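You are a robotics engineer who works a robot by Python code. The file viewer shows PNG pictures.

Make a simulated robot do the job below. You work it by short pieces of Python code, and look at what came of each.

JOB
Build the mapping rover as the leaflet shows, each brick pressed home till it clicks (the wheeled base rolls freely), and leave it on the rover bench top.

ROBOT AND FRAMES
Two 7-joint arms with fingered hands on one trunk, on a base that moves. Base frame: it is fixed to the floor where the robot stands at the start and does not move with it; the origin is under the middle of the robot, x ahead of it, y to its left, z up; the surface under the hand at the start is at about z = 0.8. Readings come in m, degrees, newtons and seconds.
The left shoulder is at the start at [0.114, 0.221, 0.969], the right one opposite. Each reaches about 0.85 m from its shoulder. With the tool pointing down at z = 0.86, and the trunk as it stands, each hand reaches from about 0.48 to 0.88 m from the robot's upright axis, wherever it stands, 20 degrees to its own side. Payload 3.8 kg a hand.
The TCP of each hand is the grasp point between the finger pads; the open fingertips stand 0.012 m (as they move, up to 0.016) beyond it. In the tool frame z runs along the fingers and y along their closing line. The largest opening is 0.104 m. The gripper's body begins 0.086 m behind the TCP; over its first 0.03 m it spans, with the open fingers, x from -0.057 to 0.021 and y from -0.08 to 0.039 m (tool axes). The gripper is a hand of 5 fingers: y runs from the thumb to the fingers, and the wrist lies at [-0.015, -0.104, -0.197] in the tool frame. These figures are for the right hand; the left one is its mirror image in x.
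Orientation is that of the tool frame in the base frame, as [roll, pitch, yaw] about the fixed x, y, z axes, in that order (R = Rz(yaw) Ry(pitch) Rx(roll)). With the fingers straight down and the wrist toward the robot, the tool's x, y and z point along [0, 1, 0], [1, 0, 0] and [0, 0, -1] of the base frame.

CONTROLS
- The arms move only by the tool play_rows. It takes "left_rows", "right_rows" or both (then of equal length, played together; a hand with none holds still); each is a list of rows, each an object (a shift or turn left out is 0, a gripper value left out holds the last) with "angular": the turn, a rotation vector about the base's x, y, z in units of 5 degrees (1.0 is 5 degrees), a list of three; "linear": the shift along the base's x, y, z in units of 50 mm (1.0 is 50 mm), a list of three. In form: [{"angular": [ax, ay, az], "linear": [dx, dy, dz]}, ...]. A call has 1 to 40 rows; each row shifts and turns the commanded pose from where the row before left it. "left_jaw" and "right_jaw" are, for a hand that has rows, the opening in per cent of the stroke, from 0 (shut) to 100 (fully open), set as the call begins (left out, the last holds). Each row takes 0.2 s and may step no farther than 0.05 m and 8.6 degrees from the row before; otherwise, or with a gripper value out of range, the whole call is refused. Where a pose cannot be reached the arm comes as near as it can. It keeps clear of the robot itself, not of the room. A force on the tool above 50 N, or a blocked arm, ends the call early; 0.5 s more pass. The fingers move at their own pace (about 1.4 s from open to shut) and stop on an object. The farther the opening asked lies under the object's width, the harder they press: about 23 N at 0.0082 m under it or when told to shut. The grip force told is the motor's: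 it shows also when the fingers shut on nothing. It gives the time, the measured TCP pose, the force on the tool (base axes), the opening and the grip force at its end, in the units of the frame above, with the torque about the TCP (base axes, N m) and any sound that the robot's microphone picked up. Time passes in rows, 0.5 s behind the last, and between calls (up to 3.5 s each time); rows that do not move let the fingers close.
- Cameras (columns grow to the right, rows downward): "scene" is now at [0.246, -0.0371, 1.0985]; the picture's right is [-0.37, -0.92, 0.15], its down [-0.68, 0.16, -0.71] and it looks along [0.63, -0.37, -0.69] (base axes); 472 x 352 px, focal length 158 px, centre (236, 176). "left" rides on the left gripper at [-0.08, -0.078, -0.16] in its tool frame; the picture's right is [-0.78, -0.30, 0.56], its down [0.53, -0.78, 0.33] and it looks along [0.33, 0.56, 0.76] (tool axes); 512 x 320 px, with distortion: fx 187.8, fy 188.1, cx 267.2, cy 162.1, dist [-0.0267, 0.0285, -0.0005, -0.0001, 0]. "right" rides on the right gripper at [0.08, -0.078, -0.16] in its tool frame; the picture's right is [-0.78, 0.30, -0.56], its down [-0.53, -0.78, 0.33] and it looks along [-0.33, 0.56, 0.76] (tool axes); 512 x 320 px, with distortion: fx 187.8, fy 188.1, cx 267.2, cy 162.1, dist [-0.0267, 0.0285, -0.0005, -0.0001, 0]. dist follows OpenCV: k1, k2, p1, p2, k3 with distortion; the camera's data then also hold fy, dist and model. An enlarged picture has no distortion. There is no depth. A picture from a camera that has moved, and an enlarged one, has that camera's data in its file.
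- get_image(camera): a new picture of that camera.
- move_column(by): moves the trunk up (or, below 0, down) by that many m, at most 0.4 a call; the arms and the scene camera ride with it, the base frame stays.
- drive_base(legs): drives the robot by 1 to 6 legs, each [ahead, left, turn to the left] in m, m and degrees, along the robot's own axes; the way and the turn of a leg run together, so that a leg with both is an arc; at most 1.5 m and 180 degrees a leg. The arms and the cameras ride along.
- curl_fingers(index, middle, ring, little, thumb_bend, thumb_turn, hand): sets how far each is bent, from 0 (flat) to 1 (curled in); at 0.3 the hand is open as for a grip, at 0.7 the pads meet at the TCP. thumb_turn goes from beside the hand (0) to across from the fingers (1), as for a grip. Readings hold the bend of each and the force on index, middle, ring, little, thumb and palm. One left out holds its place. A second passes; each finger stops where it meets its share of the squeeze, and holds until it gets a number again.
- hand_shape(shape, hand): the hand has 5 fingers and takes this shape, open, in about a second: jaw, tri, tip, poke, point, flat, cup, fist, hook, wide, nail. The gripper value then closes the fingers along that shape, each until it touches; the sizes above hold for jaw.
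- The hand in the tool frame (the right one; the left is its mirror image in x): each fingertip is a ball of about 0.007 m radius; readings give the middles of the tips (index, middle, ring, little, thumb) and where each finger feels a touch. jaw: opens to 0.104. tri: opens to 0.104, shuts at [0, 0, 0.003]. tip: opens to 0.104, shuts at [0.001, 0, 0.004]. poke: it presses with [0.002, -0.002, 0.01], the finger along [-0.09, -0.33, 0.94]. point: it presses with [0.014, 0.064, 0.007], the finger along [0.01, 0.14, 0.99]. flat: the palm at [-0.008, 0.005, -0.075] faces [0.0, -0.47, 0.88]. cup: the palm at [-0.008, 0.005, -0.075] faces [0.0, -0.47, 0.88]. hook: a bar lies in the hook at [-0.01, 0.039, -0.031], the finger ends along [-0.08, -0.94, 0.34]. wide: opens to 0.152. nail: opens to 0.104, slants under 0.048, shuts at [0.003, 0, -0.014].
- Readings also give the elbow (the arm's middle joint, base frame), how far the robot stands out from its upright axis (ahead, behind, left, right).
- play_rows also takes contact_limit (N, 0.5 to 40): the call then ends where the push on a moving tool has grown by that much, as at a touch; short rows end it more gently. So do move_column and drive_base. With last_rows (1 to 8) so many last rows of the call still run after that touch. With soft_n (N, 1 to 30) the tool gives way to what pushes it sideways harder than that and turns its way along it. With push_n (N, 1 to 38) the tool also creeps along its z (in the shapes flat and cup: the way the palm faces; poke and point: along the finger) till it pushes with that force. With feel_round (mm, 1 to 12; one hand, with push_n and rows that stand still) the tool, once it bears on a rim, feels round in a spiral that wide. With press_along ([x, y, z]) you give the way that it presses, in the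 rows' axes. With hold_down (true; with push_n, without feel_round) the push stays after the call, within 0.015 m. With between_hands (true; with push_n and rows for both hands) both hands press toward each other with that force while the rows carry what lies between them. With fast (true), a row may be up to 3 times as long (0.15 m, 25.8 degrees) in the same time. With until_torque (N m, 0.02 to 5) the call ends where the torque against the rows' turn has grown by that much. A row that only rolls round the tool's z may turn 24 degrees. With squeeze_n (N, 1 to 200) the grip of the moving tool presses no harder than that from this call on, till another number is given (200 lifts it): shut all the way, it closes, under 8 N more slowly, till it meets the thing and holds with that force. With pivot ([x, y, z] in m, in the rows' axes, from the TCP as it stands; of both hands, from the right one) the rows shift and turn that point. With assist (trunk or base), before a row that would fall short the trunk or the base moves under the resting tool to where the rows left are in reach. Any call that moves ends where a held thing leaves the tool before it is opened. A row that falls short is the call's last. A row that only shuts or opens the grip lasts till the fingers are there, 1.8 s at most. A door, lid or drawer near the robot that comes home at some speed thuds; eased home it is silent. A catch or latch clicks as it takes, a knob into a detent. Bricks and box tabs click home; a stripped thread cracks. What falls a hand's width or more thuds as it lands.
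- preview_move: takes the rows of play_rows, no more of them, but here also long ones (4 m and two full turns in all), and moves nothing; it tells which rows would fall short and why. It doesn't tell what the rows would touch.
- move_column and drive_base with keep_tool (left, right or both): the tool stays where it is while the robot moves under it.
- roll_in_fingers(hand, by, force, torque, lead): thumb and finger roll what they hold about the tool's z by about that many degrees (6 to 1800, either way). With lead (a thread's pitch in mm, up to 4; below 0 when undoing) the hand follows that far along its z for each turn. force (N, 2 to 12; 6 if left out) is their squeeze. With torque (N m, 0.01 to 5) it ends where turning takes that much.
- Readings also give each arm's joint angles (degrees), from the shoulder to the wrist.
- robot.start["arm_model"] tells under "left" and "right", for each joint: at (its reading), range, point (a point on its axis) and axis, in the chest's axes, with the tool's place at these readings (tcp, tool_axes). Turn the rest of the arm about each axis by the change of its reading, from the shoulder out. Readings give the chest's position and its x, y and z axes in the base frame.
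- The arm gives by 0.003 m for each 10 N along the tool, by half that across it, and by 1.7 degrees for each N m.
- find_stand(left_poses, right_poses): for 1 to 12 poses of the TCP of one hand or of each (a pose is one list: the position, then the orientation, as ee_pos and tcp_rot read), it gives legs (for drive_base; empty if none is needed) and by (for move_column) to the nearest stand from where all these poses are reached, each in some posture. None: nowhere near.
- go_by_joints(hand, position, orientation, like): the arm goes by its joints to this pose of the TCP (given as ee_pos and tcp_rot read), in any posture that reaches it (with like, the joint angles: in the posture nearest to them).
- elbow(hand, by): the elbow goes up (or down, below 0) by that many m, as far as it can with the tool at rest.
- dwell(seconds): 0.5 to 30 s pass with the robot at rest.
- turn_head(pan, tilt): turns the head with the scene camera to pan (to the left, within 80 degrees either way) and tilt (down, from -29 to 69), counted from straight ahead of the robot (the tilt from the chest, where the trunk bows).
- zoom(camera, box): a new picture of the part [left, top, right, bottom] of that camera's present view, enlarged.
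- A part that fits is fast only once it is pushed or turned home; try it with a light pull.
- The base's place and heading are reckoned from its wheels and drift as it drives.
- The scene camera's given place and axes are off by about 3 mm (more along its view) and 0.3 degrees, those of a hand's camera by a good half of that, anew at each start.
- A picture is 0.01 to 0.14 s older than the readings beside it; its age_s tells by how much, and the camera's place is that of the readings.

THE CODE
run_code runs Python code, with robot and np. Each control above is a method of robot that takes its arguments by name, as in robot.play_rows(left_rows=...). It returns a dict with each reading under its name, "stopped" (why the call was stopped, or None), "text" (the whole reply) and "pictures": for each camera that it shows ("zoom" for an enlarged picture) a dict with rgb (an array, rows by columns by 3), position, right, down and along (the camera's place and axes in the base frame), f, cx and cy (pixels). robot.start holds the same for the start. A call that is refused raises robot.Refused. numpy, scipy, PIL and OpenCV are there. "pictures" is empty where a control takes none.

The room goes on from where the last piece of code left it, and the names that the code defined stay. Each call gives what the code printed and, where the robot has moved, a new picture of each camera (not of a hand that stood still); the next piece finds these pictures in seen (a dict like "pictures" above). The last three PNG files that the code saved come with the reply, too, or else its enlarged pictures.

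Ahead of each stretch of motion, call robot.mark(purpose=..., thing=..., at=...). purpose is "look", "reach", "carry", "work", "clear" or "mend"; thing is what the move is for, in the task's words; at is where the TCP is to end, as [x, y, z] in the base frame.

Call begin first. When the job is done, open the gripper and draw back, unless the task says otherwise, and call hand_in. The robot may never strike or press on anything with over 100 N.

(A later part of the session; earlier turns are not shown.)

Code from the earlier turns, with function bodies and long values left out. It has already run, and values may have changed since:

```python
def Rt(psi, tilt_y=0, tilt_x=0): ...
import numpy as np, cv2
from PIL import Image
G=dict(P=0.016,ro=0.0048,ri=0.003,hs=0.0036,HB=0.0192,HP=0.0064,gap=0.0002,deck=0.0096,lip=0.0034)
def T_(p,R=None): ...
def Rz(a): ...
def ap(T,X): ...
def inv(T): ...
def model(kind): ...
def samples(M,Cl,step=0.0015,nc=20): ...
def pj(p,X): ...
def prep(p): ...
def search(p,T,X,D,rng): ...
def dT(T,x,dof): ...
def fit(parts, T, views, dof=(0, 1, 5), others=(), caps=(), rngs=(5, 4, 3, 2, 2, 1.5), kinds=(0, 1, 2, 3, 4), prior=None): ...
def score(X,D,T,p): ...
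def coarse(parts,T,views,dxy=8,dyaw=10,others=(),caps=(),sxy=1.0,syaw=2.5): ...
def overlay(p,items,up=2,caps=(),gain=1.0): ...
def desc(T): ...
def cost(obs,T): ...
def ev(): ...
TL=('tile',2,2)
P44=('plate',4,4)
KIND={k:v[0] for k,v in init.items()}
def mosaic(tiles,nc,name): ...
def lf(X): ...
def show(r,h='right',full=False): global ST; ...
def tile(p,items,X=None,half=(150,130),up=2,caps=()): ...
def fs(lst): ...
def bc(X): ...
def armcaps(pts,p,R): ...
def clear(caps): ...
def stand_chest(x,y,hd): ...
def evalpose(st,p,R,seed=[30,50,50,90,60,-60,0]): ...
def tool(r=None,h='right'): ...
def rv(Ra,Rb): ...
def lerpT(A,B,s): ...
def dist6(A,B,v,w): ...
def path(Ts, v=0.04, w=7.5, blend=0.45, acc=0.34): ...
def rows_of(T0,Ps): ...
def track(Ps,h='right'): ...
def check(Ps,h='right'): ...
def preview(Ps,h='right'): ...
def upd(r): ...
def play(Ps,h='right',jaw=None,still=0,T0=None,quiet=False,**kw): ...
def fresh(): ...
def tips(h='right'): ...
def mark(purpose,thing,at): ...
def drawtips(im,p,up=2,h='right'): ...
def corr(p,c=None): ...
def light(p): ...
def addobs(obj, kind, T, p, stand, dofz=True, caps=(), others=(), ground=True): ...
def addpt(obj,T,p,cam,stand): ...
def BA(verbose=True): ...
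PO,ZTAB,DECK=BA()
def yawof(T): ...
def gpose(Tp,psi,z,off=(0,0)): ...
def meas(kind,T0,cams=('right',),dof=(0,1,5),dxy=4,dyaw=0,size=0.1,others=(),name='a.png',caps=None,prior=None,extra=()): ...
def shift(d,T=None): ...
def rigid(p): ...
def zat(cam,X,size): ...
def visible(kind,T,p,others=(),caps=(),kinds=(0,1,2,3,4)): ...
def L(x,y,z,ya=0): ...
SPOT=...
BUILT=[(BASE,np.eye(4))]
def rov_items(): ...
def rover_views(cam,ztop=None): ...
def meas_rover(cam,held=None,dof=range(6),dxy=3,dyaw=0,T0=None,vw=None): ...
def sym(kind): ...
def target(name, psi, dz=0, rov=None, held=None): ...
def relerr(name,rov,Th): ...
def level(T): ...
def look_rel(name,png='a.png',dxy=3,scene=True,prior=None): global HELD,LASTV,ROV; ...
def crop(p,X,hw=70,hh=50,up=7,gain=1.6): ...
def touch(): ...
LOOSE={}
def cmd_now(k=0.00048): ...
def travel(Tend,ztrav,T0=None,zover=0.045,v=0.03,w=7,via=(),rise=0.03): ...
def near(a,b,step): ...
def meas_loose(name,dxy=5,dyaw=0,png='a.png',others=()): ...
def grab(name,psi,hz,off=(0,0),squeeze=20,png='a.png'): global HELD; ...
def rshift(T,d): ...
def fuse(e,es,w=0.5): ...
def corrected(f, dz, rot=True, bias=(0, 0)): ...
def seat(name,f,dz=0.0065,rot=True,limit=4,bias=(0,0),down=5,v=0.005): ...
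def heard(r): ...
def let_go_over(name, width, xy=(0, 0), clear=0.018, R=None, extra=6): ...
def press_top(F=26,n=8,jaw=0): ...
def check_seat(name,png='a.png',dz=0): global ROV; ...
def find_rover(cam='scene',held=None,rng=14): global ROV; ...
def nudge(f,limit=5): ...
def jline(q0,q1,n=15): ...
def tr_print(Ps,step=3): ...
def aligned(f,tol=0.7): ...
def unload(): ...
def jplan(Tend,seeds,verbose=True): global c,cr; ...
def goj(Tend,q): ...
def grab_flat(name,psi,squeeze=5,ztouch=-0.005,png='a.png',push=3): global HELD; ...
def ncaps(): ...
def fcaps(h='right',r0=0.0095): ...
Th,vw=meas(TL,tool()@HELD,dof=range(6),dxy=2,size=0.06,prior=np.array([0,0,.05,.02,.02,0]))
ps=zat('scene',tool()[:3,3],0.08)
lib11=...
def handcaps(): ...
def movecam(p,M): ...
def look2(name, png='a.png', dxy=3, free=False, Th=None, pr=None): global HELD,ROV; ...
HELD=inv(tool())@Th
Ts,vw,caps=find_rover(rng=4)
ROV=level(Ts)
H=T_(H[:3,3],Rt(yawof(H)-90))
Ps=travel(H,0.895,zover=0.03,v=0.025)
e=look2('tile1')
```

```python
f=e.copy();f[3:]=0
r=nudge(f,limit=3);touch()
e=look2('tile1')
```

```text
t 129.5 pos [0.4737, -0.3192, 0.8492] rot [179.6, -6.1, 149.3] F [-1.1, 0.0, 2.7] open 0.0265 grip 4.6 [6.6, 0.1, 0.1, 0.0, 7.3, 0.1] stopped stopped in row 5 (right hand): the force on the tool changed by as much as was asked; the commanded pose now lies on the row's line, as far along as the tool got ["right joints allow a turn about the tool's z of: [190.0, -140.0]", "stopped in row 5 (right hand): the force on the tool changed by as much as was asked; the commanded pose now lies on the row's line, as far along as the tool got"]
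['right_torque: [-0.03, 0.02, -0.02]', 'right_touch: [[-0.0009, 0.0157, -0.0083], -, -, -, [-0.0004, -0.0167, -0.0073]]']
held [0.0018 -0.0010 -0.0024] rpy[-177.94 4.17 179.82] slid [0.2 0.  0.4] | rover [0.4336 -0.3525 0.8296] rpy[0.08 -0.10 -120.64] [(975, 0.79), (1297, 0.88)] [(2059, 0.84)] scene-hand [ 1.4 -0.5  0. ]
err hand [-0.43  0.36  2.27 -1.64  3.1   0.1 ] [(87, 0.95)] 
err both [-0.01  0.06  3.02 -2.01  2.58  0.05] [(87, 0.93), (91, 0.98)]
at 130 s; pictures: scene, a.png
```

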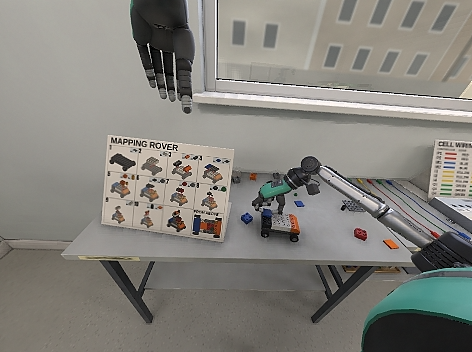

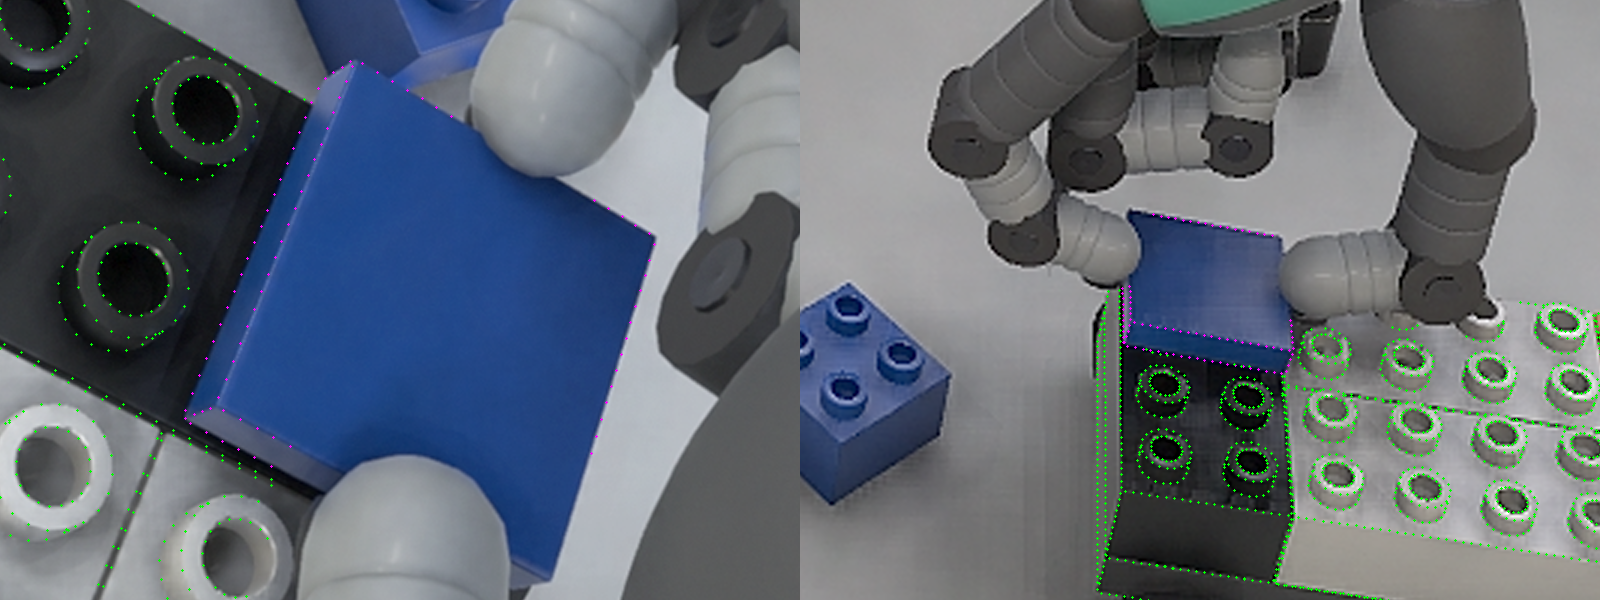

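```python
Tt=tool()@HELD
mark('work','blue tile',ap(ROV,SPOT['tile1'][:3,3]+[0,0,0.003]))
def off_flat(name,opening,nail=-0.004,up=0.0035):
    k=KIND[name];T0=tool();top=model(k)['h']+(0 if k[0]=='tile' else G['hs'])+0.0032
    R=Rt(yawof(T0)-90);P=ap(ROV,SPOT[name][:3,3]+[0,0,top+nail+up])-R@[0.002,0,0]
    A=shift([0,0,0.0008]);B=T0.copy();B[2,3]=P[2]
    return play([A,A]+path([A,B,T_(P,R)],v=0.005,w=4,acc=0.5,blend=0.3),jaw=opening/104*100)
r=off_flat('tile1',31.5);touch();print(tips()[[0,4]])
HELD=inv(tool())@Tt
e=look2('tile1',free=True,dxy=4)
```

```text
t 131.5 pos [0.4722, -0.3191, 0.8591] rot [180.0, 0.0, 149.2] F [-0.2, 0.5, -0.4] open 0.0306 grip 0.0 [0.1, 0.0, 0.0, 0.0, 0.0, 0.1] stopped None ["right joints allow a turn about the tool's z of: [200.0, -140.0]"]
['right_torque: [0.0, -0.06, -0.04]']
[[ 0.0021  0.0223 -0.0135]
 [ 0.0018 -0.0225 -0.0146]]
held [0.0009 -0.0009 0.0060] rpy[-177.45 -1.70 179.62] slid [ 0.7 -0.5 -1.3] | rover [0.4328 -0.3528 0.8309] rpy[0.25 -0.15 -120.52] [(998, 0.82), (1306, 0.86)] [(2129, 0.85)] scene-hand [ 1.7 -0.7 -1.2]
err hand [-0.57  0.59  2.04 -1.53  3.32  0.12] [(101, 0.91)] 
err both [-0.04  0.08  3.02 -1.95  2.7   0.05] [(101, 0.83), (107, 0.98)]
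at 132 s; pictures: scene, right, a.png
```

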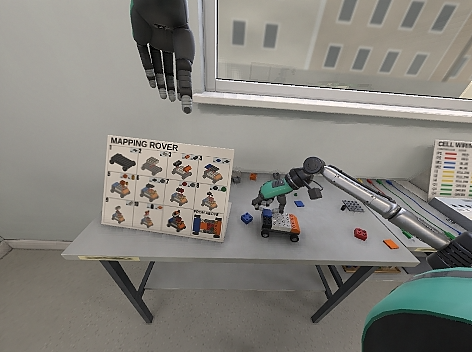

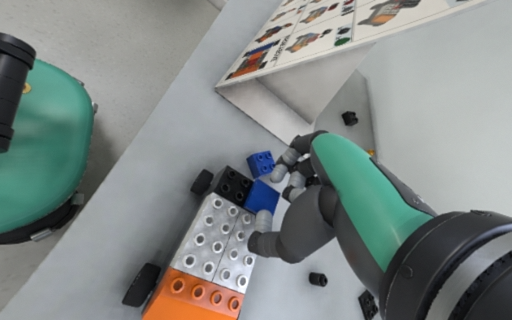

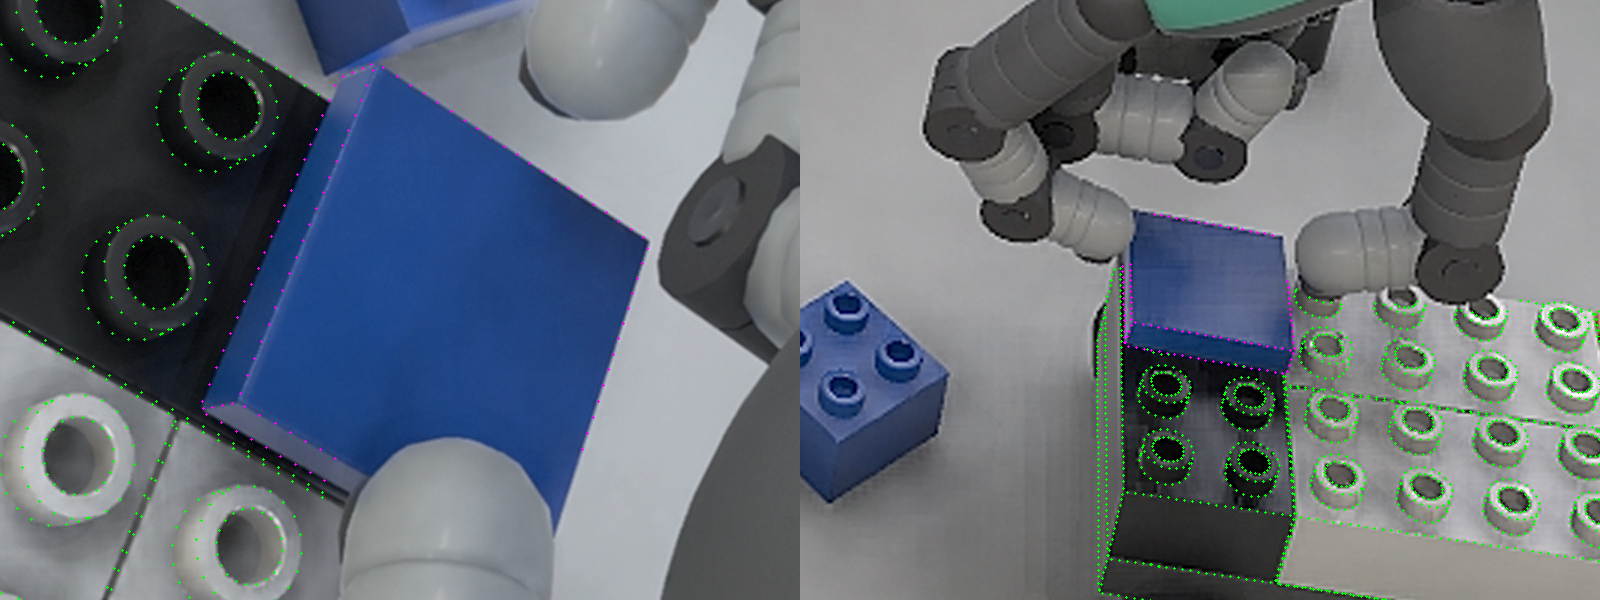

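```python
Tt=tool()@HELD
r=play([],still=7,jaw=0,squeeze_n=6,push_n=16);touch();print(tips()[[0,4]])
HELD=inv(tool())@ROV@SPOT['tile1']
e=look2('tile1',free=True,dxy=4)
```

```text
t 134.6 pos [0.4748, -0.3199, 0.8493] rot [179.5, 0.2, 149.1] F [0.6, -1.0, 14.1] open 0.0 grip 6.2 [19.5, 0.1, 0.0, 0.1, 0.1, 0.1] stopped None ["right joints allow a turn about the tool's z of: [120.0, -140.0]", 'heard: click']
['right_mean force: [0.32, -0.25, 10.49]', 'right_torque: [0.07, 0.09, -0.01]', 'right_touch: [[0.007, 0.0026, -0.0111], -, -, -, -]']
[[ 0.0049  0.0013 -0.0164]
 [ 0.0028 -0.0077 -0.0158]]
held [0.0028 -0.0028 0.0004] rpy[179.87 0.74 -90.76] slid [-0.8 -1.2  1.2] | rover [0.4328 -0.3544 0.8301] rpy[0.23 -0.11 -120.22] [(979, 0.84), (1379, 0.86)] [(2125, 0.85)] scene-hand [ 1.  -0.8 -0.6]
err hand [-1.23  1.14 -2.17  0.65  1.18  0.45] [(75, 0.88)] 
err both [-0.13  0.22 -0.44 -0.15 -0.13  0.08] [(62, 0.77), (64, 0.77)]
at 135 s; pictures: scene, right, a.png
```

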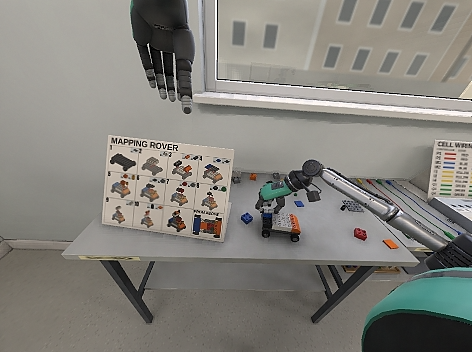

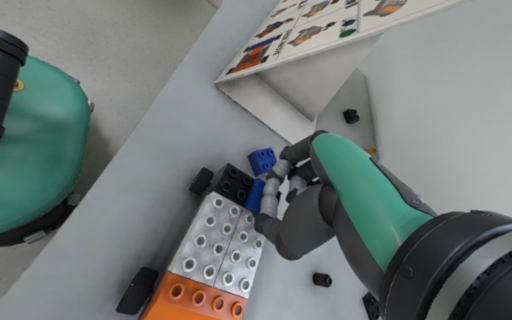

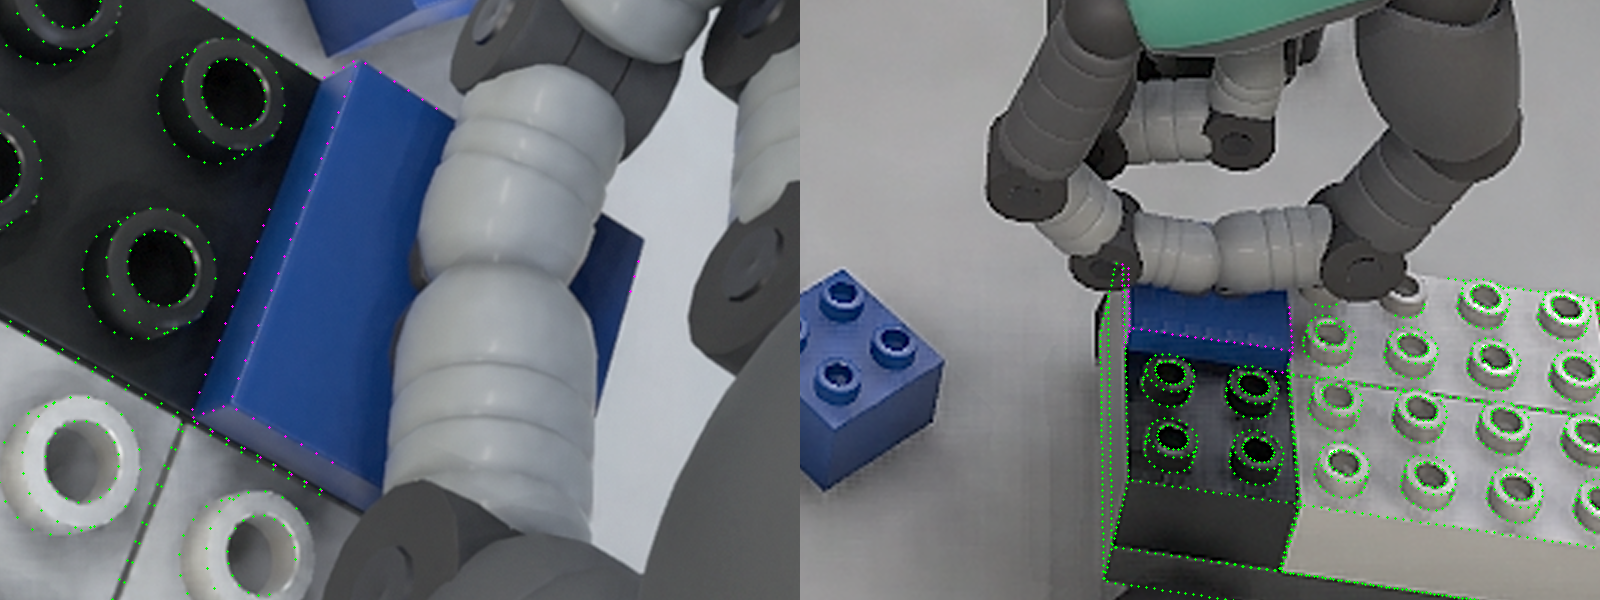

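```python
BUILT.append((TL,SPOT['tile1']))
T=LOOSE['tile2'];psi=near(yawof(T),70,90);print(psi)
mark('reach','second blue tile',gpose(T,psi,0.793)[:3,3])
Tc=cmd_now();B=gpose(T,psi,0.86)
Ps=path([Tc,shift([0,0,0.035]),T_([B[0,3]-0.005,B[1,3]+0.03,0.885],B[:3,:3]),B],v=0.028,blend=0.42,acc=0.25);check(Ps)
r=play(Ps,T0=Tc)
r=play(path([tool(),gpose(T,psi,0.822)],v=0.012,acc=0.4),jaw=41)
T=meas_loose('tile2',dxy=7)
```

```text
75.87291985788302
rows 12 leaflet 0.100 wall 0.164 elbow z>=1.01 joint margin 11 ik err 0.0000 end q [  66.   55.  -25.   40.   87. -104.  -97.]
t 137.6 pos [0.51, -0.5223, 0.859] rot [-179.5, -0.3, 165.9] F [0.0, -0.2, -0.4] open 0.0 grip 6.4 [0.0, 0.0, 0.0, 0.0, 0.0, 0.0] stopped None ["right joints allow a turn about the tool's z of: [240.0, -10.0]"]
t 139.1 pos [0.5119, -0.5235, 0.8202] rot [179.9, 0.2, 166.0] F [-0.4, -0.4, -0.3] open 0.0423 grip 0.1 [0.1, 0.1, 0.1, 0.1, 0.0, 0.0] stopped None ["right joints allow a turn about the tool's z of: [230.0, -10.0]"]
fit [0.5106 -0.5230 0.7962] rpy[0.00 0.00 -13.89] [(115, 0.96)] moved [-1.3 -0.5  0. ] in tool [0.0015 0.0002 0.0240] rpy[179.90 -0.20 179.89]
at 139 s; pictures: scene, right, a.png
```

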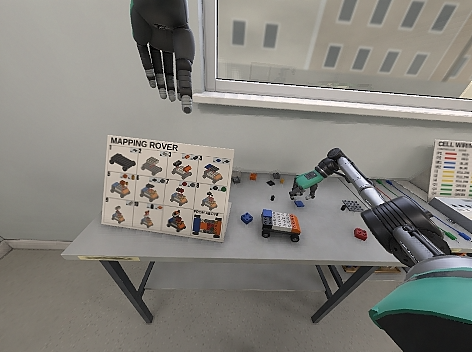

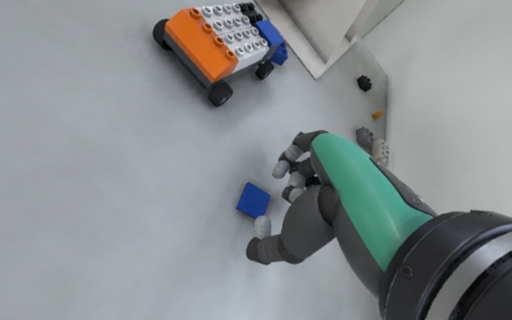

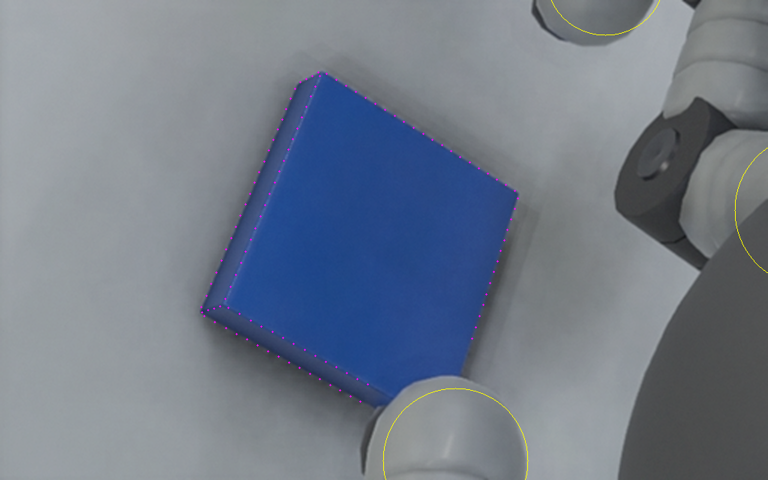

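```python
def grab_flat(name,psi,squeeze=5,ztouch=-0.004,png='a.png',push=3,ox=-0.0005):
    global HELD
    T=LOOSE[name];G1=gpose(T,psi,ZTAB+ztouch+0.004,(ox,0))
    Ps=path([tool(),shift([0,0,0.010],G1),G1],v=0.007,acc=0.5)+[shift([0,0,-0.0015*i],G1) for i in range(1,8)]
    r=play(Ps,contact_limit=2.5);print('touch z rel table %.4f'%(tool()[2,3]-ZTAB))
    r=play([],still=3,jaw=0,squeeze_n=squeeze,push_n=push);touch();print(tips()[[0,4]])
    fresh();k=KIND[name]
    Th,vw=meas(k,T,dof=(0,1,2) if k[1]==1 else (0,1,2,5),dxy=3,size=0.1 if max(k[1:])>2 else 0.06,name=png,prior=np.array([0,0,.1,.05,.05,0]));HELD=inv(tool())@Th;print('in tool',desc(HELD))
grab_flat('tile2',near(yawof(T),70,90),png=None)
if ST['right_opening']>0.02:
    Ts,vw,caps=find_rover(rng=4);ROV=level(Ts)
    H=rshift(target('tile2',60,0.011),[0,-0.002,0]);H=T_(H[:3,3],Rt(yawof(H)-90))
    mark('carry','second blue tile',target('tile2',60)[:3,3])
    Ps=travel(H,0.89,zover=0.03,v=0.025);check(Ps)
    r=play(Ps);touch()
    e=look2('tile2')
```

```text
t 141.7 pos [0.5111, -0.5217, 0.7931] rot [179.9, -0.2, 166.0] F [0.0, -0.3, 2.0] open 0.0427 grip 0.1 [1.3, 0.0, 0.1, 0.0, 0.5, 0.0] stopped stopped in row 10 (right hand): the force on the tool changed by as much as was asked; the commanded pose now lies on the row's line, as far along as the tool got ["right joints allow a turn about the tool's z of: [240.0, 0.0]", "stopped in row 10 (right hand): the force on the tool changed by as much as was asked; the commanded pose now lies on the row's line, as far along as the tool got"]
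touch z rel table -0.0031
t 143.5 pos [0.5106, -0.5217, 0.7928] rot [179.9, -0.2, 166.0] F [-1.2, -0.4, 3.1] open 0.0269 grip 4.9 [7.7, 0.0, 0.1, 0.0, 6.4, 0.0] stopped None ["right joints allow a turn about the tool's z of: [240.0, 0.0]"]
['right_mean force: [0.24, -0.67, 3.25]', 'right_torque: [0.02, 0.0, -0.02]', 'right_touch: [[0.0013, 0.0147, -0.0088], -, -, -, [0.0002, -0.0165, -0.01]]']
[[ 0.0026  0.0202 -0.0142]
 [ 0.0028 -0.0227 -0.0156]]
fit [0.5096 -0.5219 0.7960] rpy[0.00 0.00 -13.58] [(82, 0.7)]
in tool [0.0010 -0.0004 -0.0032] rpy[179.90 0.20 179.58]
rover scene [0.4339 -0.3548 0.8297] rpy[0.15 -0.05 -120.32] [(2393, 0.89)] moved [-0.2  1.1 -0.4]
rows 17 leaflet 0.099 wall 0.164 elbow z>=1.02 joint margin 11 ik err 0.0000 end q [  8.  70.   2. 113.  95. -69. -41.]
t 147.4 pos [0.4436, -0.3054, 0.8552] rot [-179.8, 0.0, 149.5] F [-0.1, -0.4, -0.8] open 0.0267 grip 4.6 [4.5, 0.0, 0.0, 0.1, 4.5, 0.0] stopped None ["right joints allow a turn about the tool's z of: [120.0, -150.0]"]
['right_torque: [0.03, 0.02, -0.01]', 'right_touch: [[0.0001, 0.0132, -0.0104], -, -, -, [-0.0004, -0.0177, -0.0103]]']
held [0.0008 -0.0016 -0.0030] rpy[-179.63 5.48 178.19] slid [-0.1 -1.2  0.2] | rover [0.4329 -0.3550 0.8290] rpy[0.23 -0.15 -120.13] [(438, 0.7), (1113, 0.79)] [(1413, 0.83)] scene-hand [ 1.  -0.   0.6]
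err hand [0.99 0.02 9.5  5.58 1.13 1.78] [(82, 0.77)] 
err both [ 1.46 -0.32 10.13  5.25  0.39  1.46] [(82, 0.9), (94, 0.74)]
at 147 s; pictures: scene, right, a.png
```

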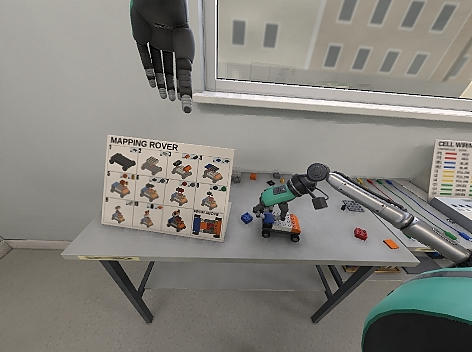

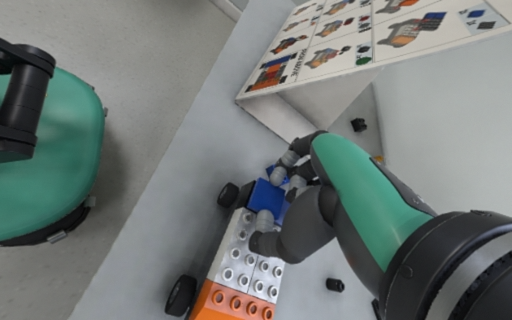

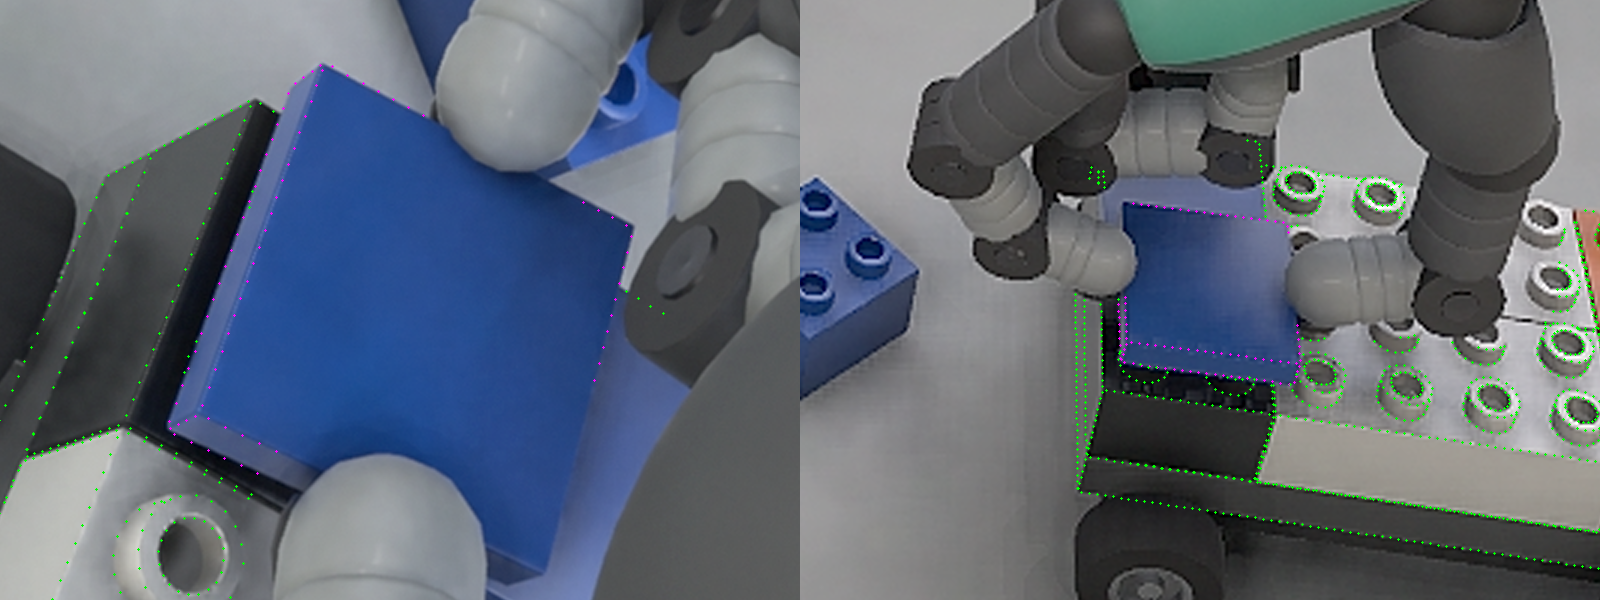

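```python
r=seat('tile2',e,dz=0.0065,rot=[0.7,0.5,1],limit=2.5,v=0.004,bias=(0,-0.5))
e=look2('tile2')
```

```text
t 149.6 pos [0.4439, -0.3037, 0.8477] rot [-179.6, -3.5, 148.0] F [-0.1, 0.0, 1.5] open 0.0275 grip 5.1 [4.9, 0.0, 0.0, 0.0, 5.2, 0.1] stopped stopped in row 8 (right hand): the force on the tool changed by as much as was asked; the commanded pose now lies on the row's line, as far along as the tool got ["right joints allow a turn about the tool's z of: [180.0, -150.0]", "stopped in row 8 (right hand): the force on the tool changed by as much as was asked; the commanded pose now lies on the row's line, as far along as the tool got"]
['right_torque: [0.0, -0.01, -0.02]', 'right_touch: [[-0.0004, 0.0136, -0.0102], -, -, -, [0.0003, -0.0178, -0.0098]]']
held [0.0009 -0.0015 -0.0033] rpy[-178.83 2.03 177.99] slid [ 0.   0.2 -0.4] | rover [0.4321 -0.3542 0.8289] rpy[0.26 -0.03 -120.20] [(381, 0.71), (1018, 0.8)] [(1354, 0.83)] scene-hand [ 1.8 -0.9  0.7]
err hand [-0.1   0.13  3.17 -1.91  0.85  0.19] [(81, 0.9)] 
err both [-0.14  0.19  3.05 -1.74  0.92  0.22] [(81, 0.88), (91, 0.86)]
at 150 s; pictures: scene, right, a.png
```

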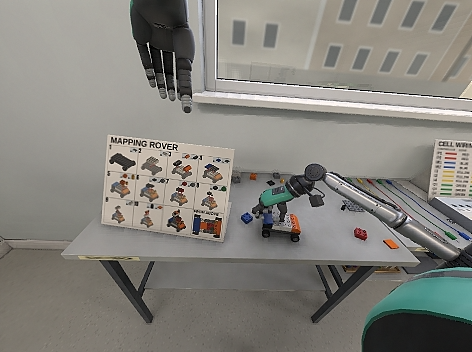

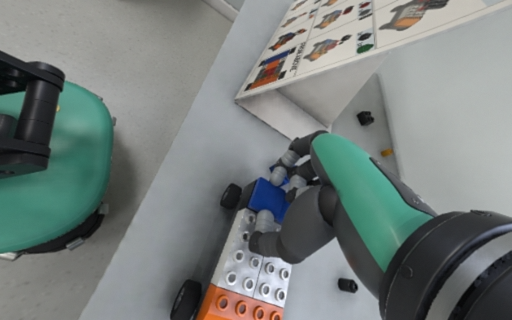

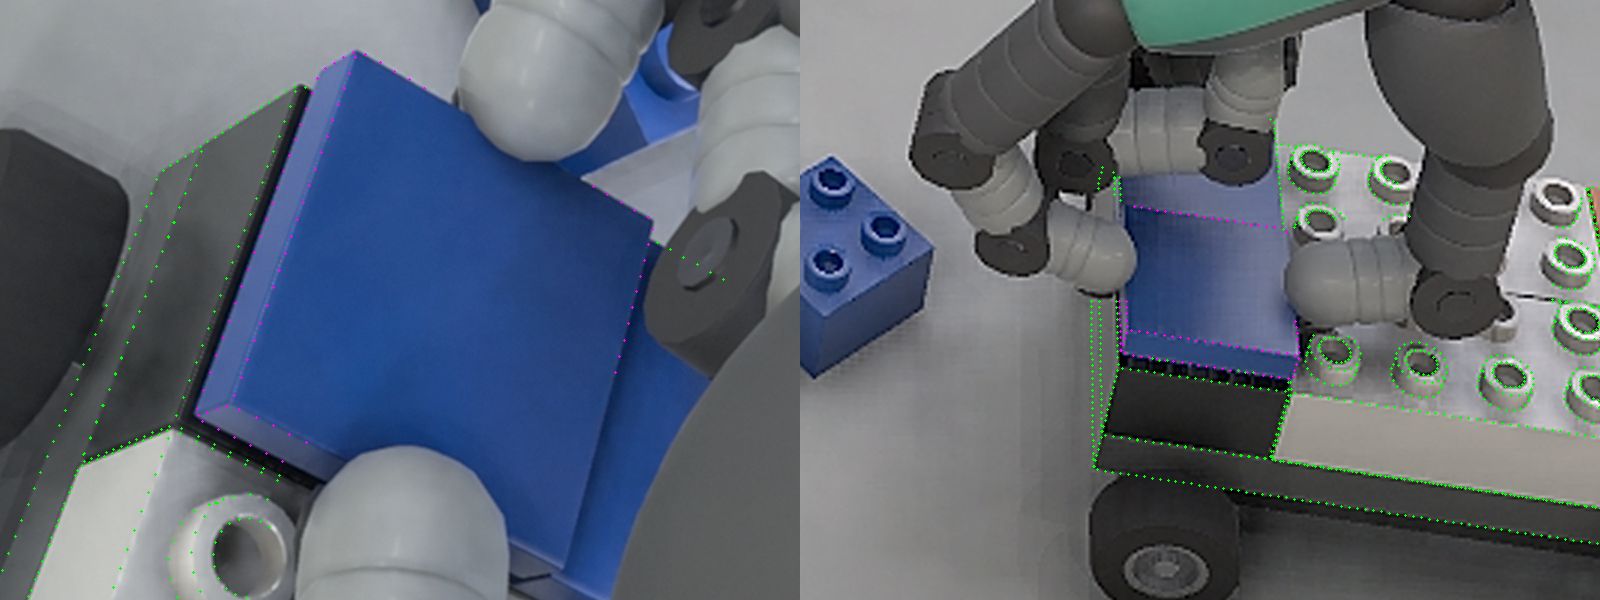

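```python
def off_flat(name,opening,nail=-0.004,up=0.0035,ox=0.005,psi=None):
    k=KIND[name];T0=tool();top=model(k)['h']+(0 if k[0]=='tile' else G['hs'])+0.0032
    R=Rt(yawof(T0)-90 if psi is None else psi);P=ap(ROV,SPOT[name][:3,3]+[0,0,top+nail+up])-R@[ox,0,0]
    A=shift([0,0,0.0008]);B=T0.copy();B[2,3]=P[2]
    return play([A,A]+path([A,B,T_(P,R)],v=0.005,w=4,acc=0.5,blend=0.3),jaw=opening/104*100)
def look_free(name,dz=0,**kw):
    global HELD
    HELD=inv(tool())@level(ROV)@SPOT[name]@T_([0,0,dz]);return look2(name,free=True,dxy=5,**kw)
mark('work','second blue tile',ap(ROV,SPOT['tile2'][:3,3]+[0,0,0.003]))
r=off_flat('tile2',32.5)
e=look_free('tile2',0.003,png=None)
if aligned(e):
    r=play([],still=7,jaw=0,squeeze_n=6,push_n=16);touch()
    e=look_free('tile2')
```

```text
t 151.7 pos [0.4467, -0.3077, 0.8581] rot [179.9, -0.1, 147.9] F [-0.6, 0.5, -0.1] open 0.0332 grip 0.0 [0.0, 0.0, 0.0, 0.1, 0.0, 0.0] stopped None ["right joints allow a turn about the tool's z of: [120.0, -150.0]"]
held [0.0046 0.0000 0.0064] rpy[178.58 -0.57 -91.90] slid [-0.6 -0.3 -0.6] | rover [0.4322 -0.3549 0.8296] rpy[0.33 -0.14 -120.36] [(439, 0.69), (1048, 0.79)] [(1537, 0.82)] scene-hand [ 1.3 -0.4  0.2]
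err hand [-0.45  0.43  2.6  -1.69  1.05  0.27] [(111, 0.84)] 
err both [-0.15  0.15  3.14 -1.85  0.81  0.17] [(111, 0.9), (123, 0.85)]
t 154.8 pos [0.4468, -0.3069, 0.8499] rot [179.5, 0.1, 148.0] F [0.2, -0.5, 14.8] open 0.0 grip 5.8 [18.1, 0.1, 0.0, 0.0, 11.9, 0.1] stopped None ["right joints allow a turn about the tool's z of: [120.0, -150.0]", 'heard: click']
['right_mean force: [0.74, -0.4, 10.58]', 'right_torque: [0.08, 0.08, -0.02]', 'right_touch: [[0.006, 0.0029, -0.0095], -, -, -, [0.0027, -0.0039, -0.0115]]']
held [0.0049 -0.0022 0.0012] rpy[178.18 1.53 -92.00] slid [ 0.6 -1.3  0.1] | rover [0.4311 -0.3560 0.8307] rpy[0.30 -0.93 -120.09] [(461, 0.78), (1210, 0.81)] [(1394, 0.82)] scene-hand [ 2.2 -0.  -0.4]
err hand [-0.22  0.21 -0.33 -1.36 -0.06  0.27] [(45, 0.98)] 
err both [-0.08  0.03 -0.29 -2.   -0.1   0.09] [(77, 0.87), (89, 0.72)]
at 155 s; pictures: scene, right, a.png
```

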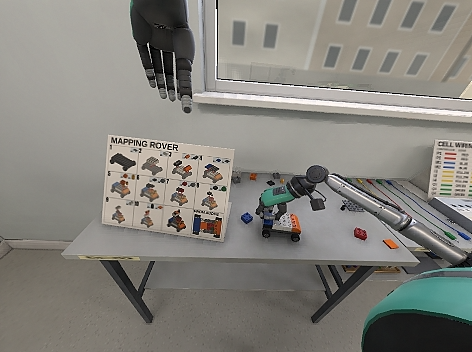

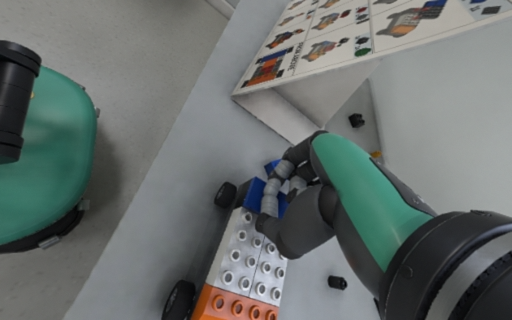

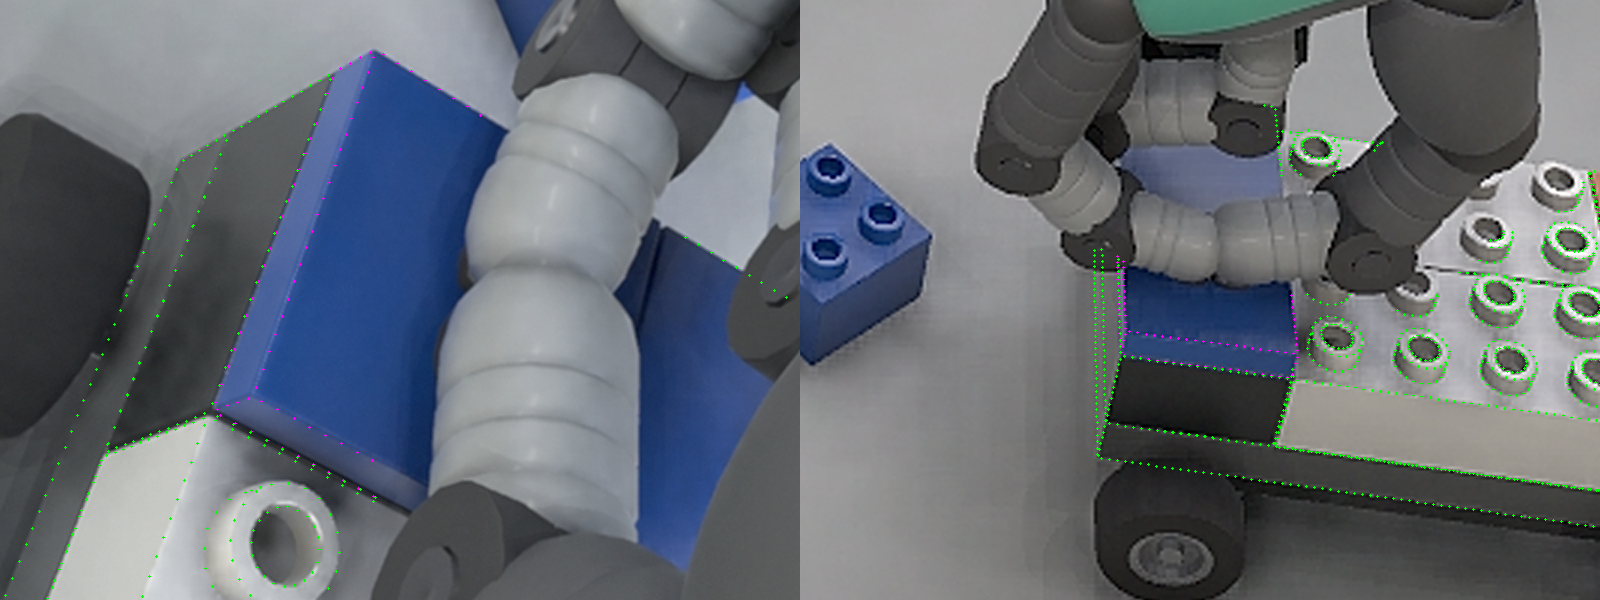

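```python
BUILT.append((TL,SPOT['tile2']))
T=LOOSE['plate'];psi=near(yawof(T),-30,90);print(psi)
mark('reach','grey 4x4 plate',gpose(T,psi,0.81)[:3,3])
Tc=cmd_now();B=gpose(T,psi,0.87);A=shift([0,0,0.003])
Ps=path([Tc,A],v=0.004,acc=0.7)+path([A,shift([0,0,0.05]),T_([0.44,-0.52,0.905],Rt(20)),T_([B[0,3],B[1,3]+0.04,0.895],B[:3,:3]),B],v=0.032,blend=0.42,acc=0.25);check(Ps);tr_print(Ps,4)
r=play(Ps,T0=Tc)
r=robot.hand_shape(shape='tri',hand='right');show(r)
r=play(path([tool(),gpose(T,psi,0.836)],v=0.012,acc=0.4),jaw=73)
T=meas_loose('plate',dxy=8)
Ts,vw,caps=find_rover(rng=8);ROV=level(Ts)
```

```text
-26.755695667808723
rows 23 leaflet 0.100 wall 0.211 elbow z>=1.00 joint margin 31 ik err 0.0000 end q [ -2.  73.  30.  61.  74. -60. -11.]
   [ 0.4468 -0.3069  0.8508] [  9.  69.   2. 112.  94. -68. -40.] [ 0.0881 -0.4935  1.0103] 0.104
   [ 0.4464 -0.3194  0.8924] [  8.  72.   8. 113.  97. -71. -37.] [ 0.0867 -0.4994  1.0272] 0.115
   [ 0.4425 -0.4405  0.9031] [ -8.  65.  34. 106.  90. -77. -32.] [ 0.0496 -0.4925  1.0043] 0.228
   [ 0.4351 -0.5623  0.9024] [-11.  63.  43.  95.  79. -76. -23.] [ 0.039  -0.4897  0.999 ] 0.329
   [ 0.4229 -0.6822  0.8953] [-10.  66.  44.  80.  68. -70.  -8.] [ 0.0463 -0.4961  1.0141] 0.383
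   [ 0.4194 -0.7527  0.87  ] [ -2.  73.  30.  61.  74. -60. -11.] [ 0.0712 -0.5045  1.0411] 0.43
t 159.8 pos [0.4185, -0.7531, 0.8672] rot [-179.2, -0.4, 63.2] F [-0.1, 0.6, -0.1] open 0.0 grip 5.7 [0.0, 0.0, 0.1, 0.1, 0.0, 0.0] stopped None ["right joints allow a turn about the tool's z of: [110.0, -20.0]"]
t 160.7 pos [0.4188, -0.753, 0.8676] rot [-179.2, -0.4, 63.2] F [0.1, 0.9, 0.0] open 0.0931 grip 0.1 [0.0, 0.0, 0.0, 0.1, 0.0, 0.0] stopped None []
t 163.0 pos [0.4202, -0.7522, 0.838] rot [179.7, 0.1, 63.2] F [-0.1, -0.1, -0.3] open 0.076 grip 0.1 [0.0, 0.0, 0.0, 0.1, 0.0, 0.1] stopped None ["right joints allow a turn about the tool's z of: [110.0, -30.0]"]
free [0.4148 -0.7498 0.7977] rpy[0.00 -0.03 -26.99] [(1034, 0.81)]
fit [0.4149 -0.7500 0.7972] rpy[0.00 0.00 -26.98] [(1037, 0.66)] moved [-4.5  2.7  1. ] in tool [-0.0004 -0.0060 0.0408] rpy[-179.90 -0.30 90.18]
rover scene [0.4333 -0.3563 0.8296] rpy[0.14 -0.05 -120.17] [(2239, 0.87)] moved [-0.8  2.  -1.1]
at 163 s; pictures: scene, right, a.png
```

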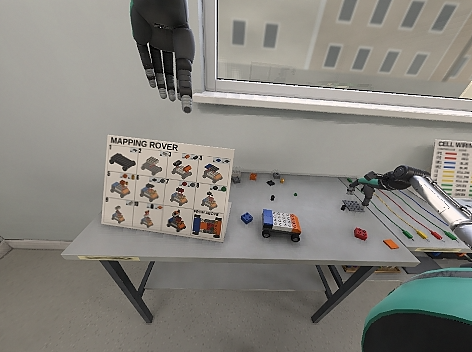

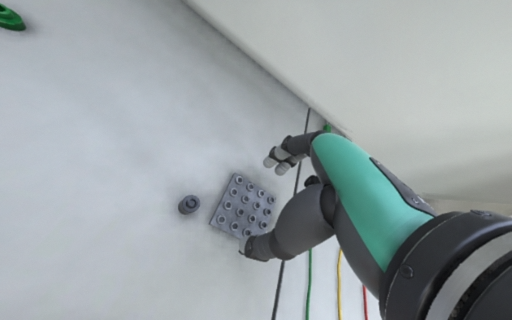

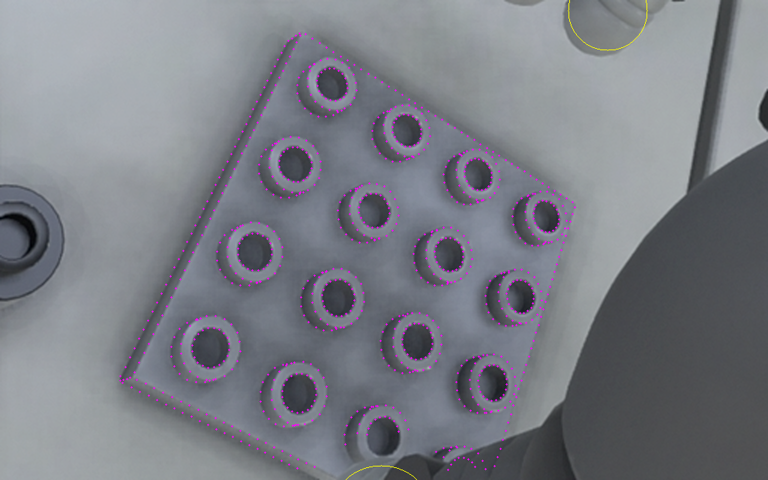

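```python
grab_flat('plate',near(yawof(T),-30,90),squeeze=10,ztouch=0.014,ox=0.0,push=2)
```

```text
t 165.6 pos [0.415, -0.7514, 0.8119] rot [-179.9, 0.2, 63.3] F [-0.2, -0.9, -0.3] open 0.0759 grip 0.0 [0.0, 0.7, 0.1, 0.0, 0.0, 0.0] stopped stopped in row 10 (right hand): the force on the tool changed by as much as was asked; the commanded pose now lies on the row's line, as far along as the tool got ["right joints allow a turn about the tool's z of: [110.0, -30.0]", "stopped in row 10 (right hand): the force on the tool changed by as much as was asked; the commanded pose now lies on the row's line, as far along as the tool got"]
touch z rel table 0.0157
t 167.3 pos [0.4137, -0.7509, 0.8118] rot [-179.8, 0.2, 63.3] F [-0.5, 0.0, 3.4] open 0.0585 grip 4.8 [2.0, 1.7, 0.1, 0.1, 4.4, 0.0] stopped None ["right joints allow a turn about the tool's z of: [110.0, -30.0]"]
['right_mean force: [-0.51, 0.29, 2.84]', 'right_torque: [0.0, 0.01, 0.0]', 'right_touch: [[0.0085, 0.032, 0.0057], [-0.0088, 0.0307, 0.0052], -, -, [-0.0002, -0.0327, 0.0071]]']
[[ 0.0094  0.0362  0.0042]
 [-0.0002 -0.0384  0.0034]]
fit [0.4125 -0.7505 0.7966] rpy[0.00 0.00 -26.72] [(897, 0.87)]
in tool [-0.0002 -0.0012 0.0152] rpy[-179.80 0.20 90.02]
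at 167 s; pictures: scene, right, a.png
```

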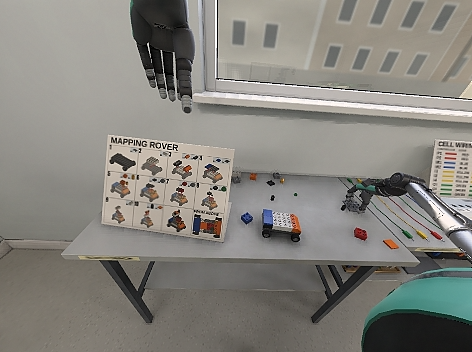

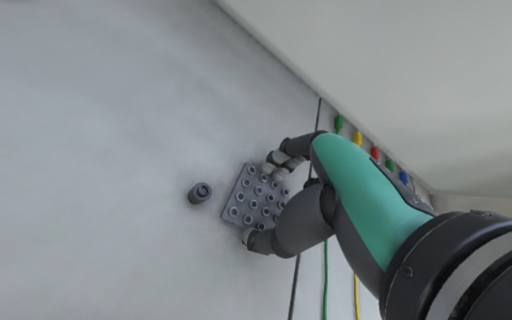

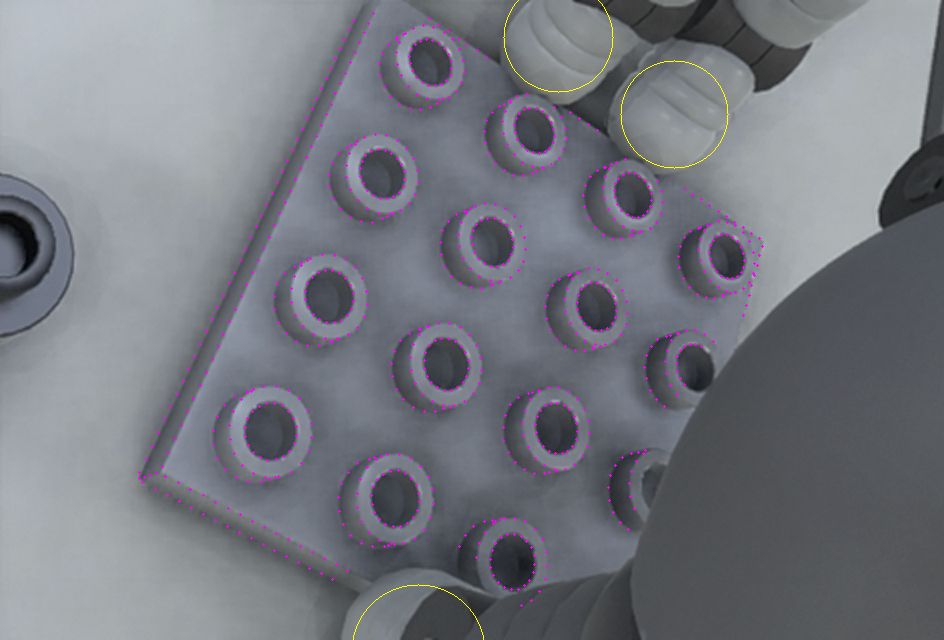

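```python
mark('carry','grey 4x4 plate',target('plate',-30)[:3,3])
r=play([shift([0,0,z]) for z in(0.003,0.009,0.017,0.025,0.031)]);touch();print(tips()[[0,1,4]])
fresh();Th,vw=meas(P44,tool()@HELD,dof=range(6),dxy=2,size=0.1);print('in tool',desc(inv(tool())@Th))
```

```text
t 168.6 pos [0.4128, -0.7504, 0.8257] rot [-179.7, 0.2, 63.2] F [0.1, -0.7, 1.1] open 0.0328 grip 0.0 [0.0, 0.0, 0.0, 0.0, 0.0, 0.0] stopped stopped in row 5 (right hand): the held thing left the tool; the commanded pose is now the measured one ["right joints allow a turn about the tool's z of: [110.0, -30.0]", 'stopped in row 5 (right hand): the held thing left the tool; the commanded pose is now the measured one']
['right_torque: [-0.02, -0.01, -0.03]']
[[ 0.009   0.0236  0.0036]
 [-0.0074  0.0234  0.0047]
 [ 0.     -0.0243  0.0034]]
fit [0.4143 -0.7510 0.8061] rpy[-3.40 -0.97 -26.41] [(720, 0.12)]
in tool [0.0002 0.0017 0.0196] rpy[176.80 1.27 89.62]
at 169 s; pictures: scene, right, a.png
```

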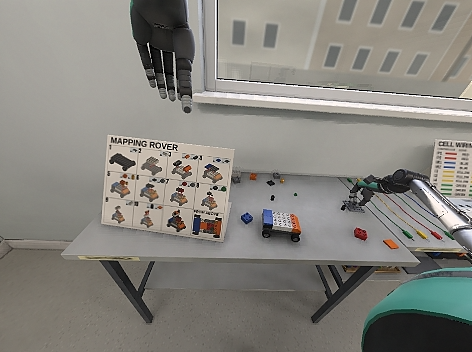

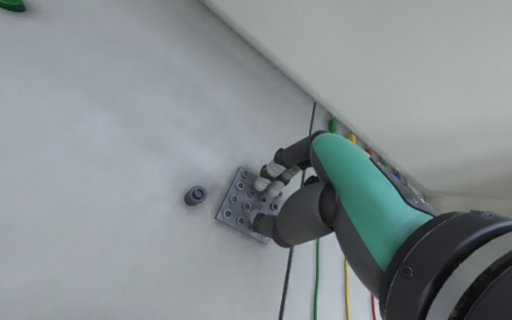

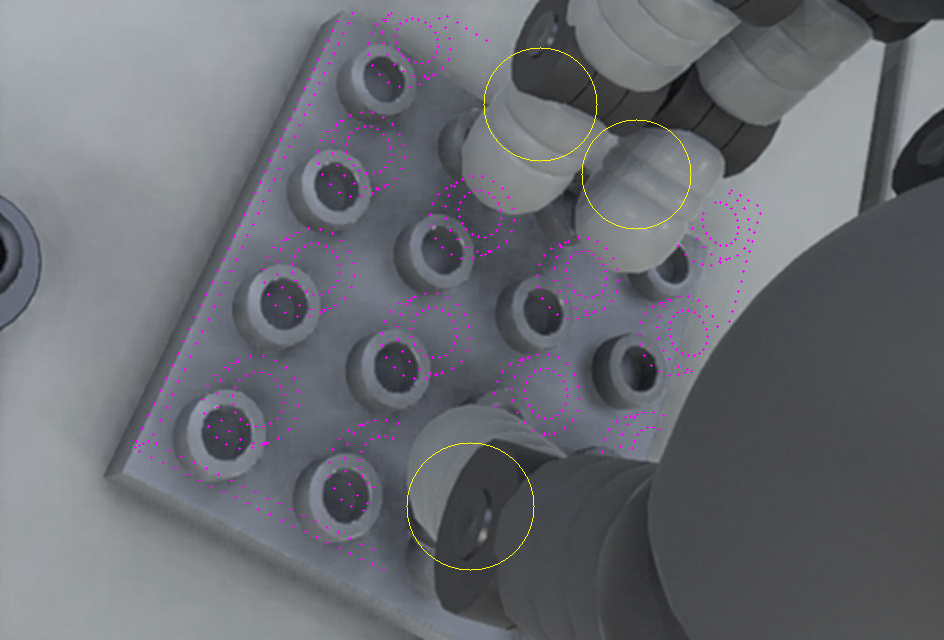

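```python
mark('mend','grey 4x4 plate',gpose(LOOSE['plate'],-27,0.81)[:3,3])
r=play([shift([0,0,0.001])]*2+[shift([0,0,0.001])],jaw=71);print(tips()[[0,1,4]])
T=meas_loose('plate',dxy=6,dyaw=4)
ps=zat('scene',tool()[:3,3],0.08);Image.fromarray(crop(ps,tool()[:3,3]-[0,0,0.01],110,70,5)).save('b.png')
```

```text
t 170.4 pos [0.4129, -0.7512, 0.8273] rot [-179.8, 0.2, 63.2] F [0.0, 0.0, 0.2] open 0.0729 grip 0.0 [0.0, 0.1, 0.1, 0.0, 0.0, 0.1] stopped None ["right joints allow a turn about the tool's z of: [110.0, -30.0]"]
[[ 0.0089  0.0439  0.0041]
 [-0.0084  0.0447  0.0042]
 [ 0.0006 -0.0442  0.0032]]
free [0.4122 -0.7506 0.7977] rpy[-0.07 0.04 -26.69] [(1069, 0.82)]
fit [0.4123 -0.7508 0.7972] rpy[0.00 0.00 -26.68] [(1074, 0.66)] moved [-2.6 -0.8  0. ] in tool [0.0002 -0.0006 0.0301] rpy[-179.80 0.20 89.88]
at 170 s; pictures: scene, right, a.png, b.png
```

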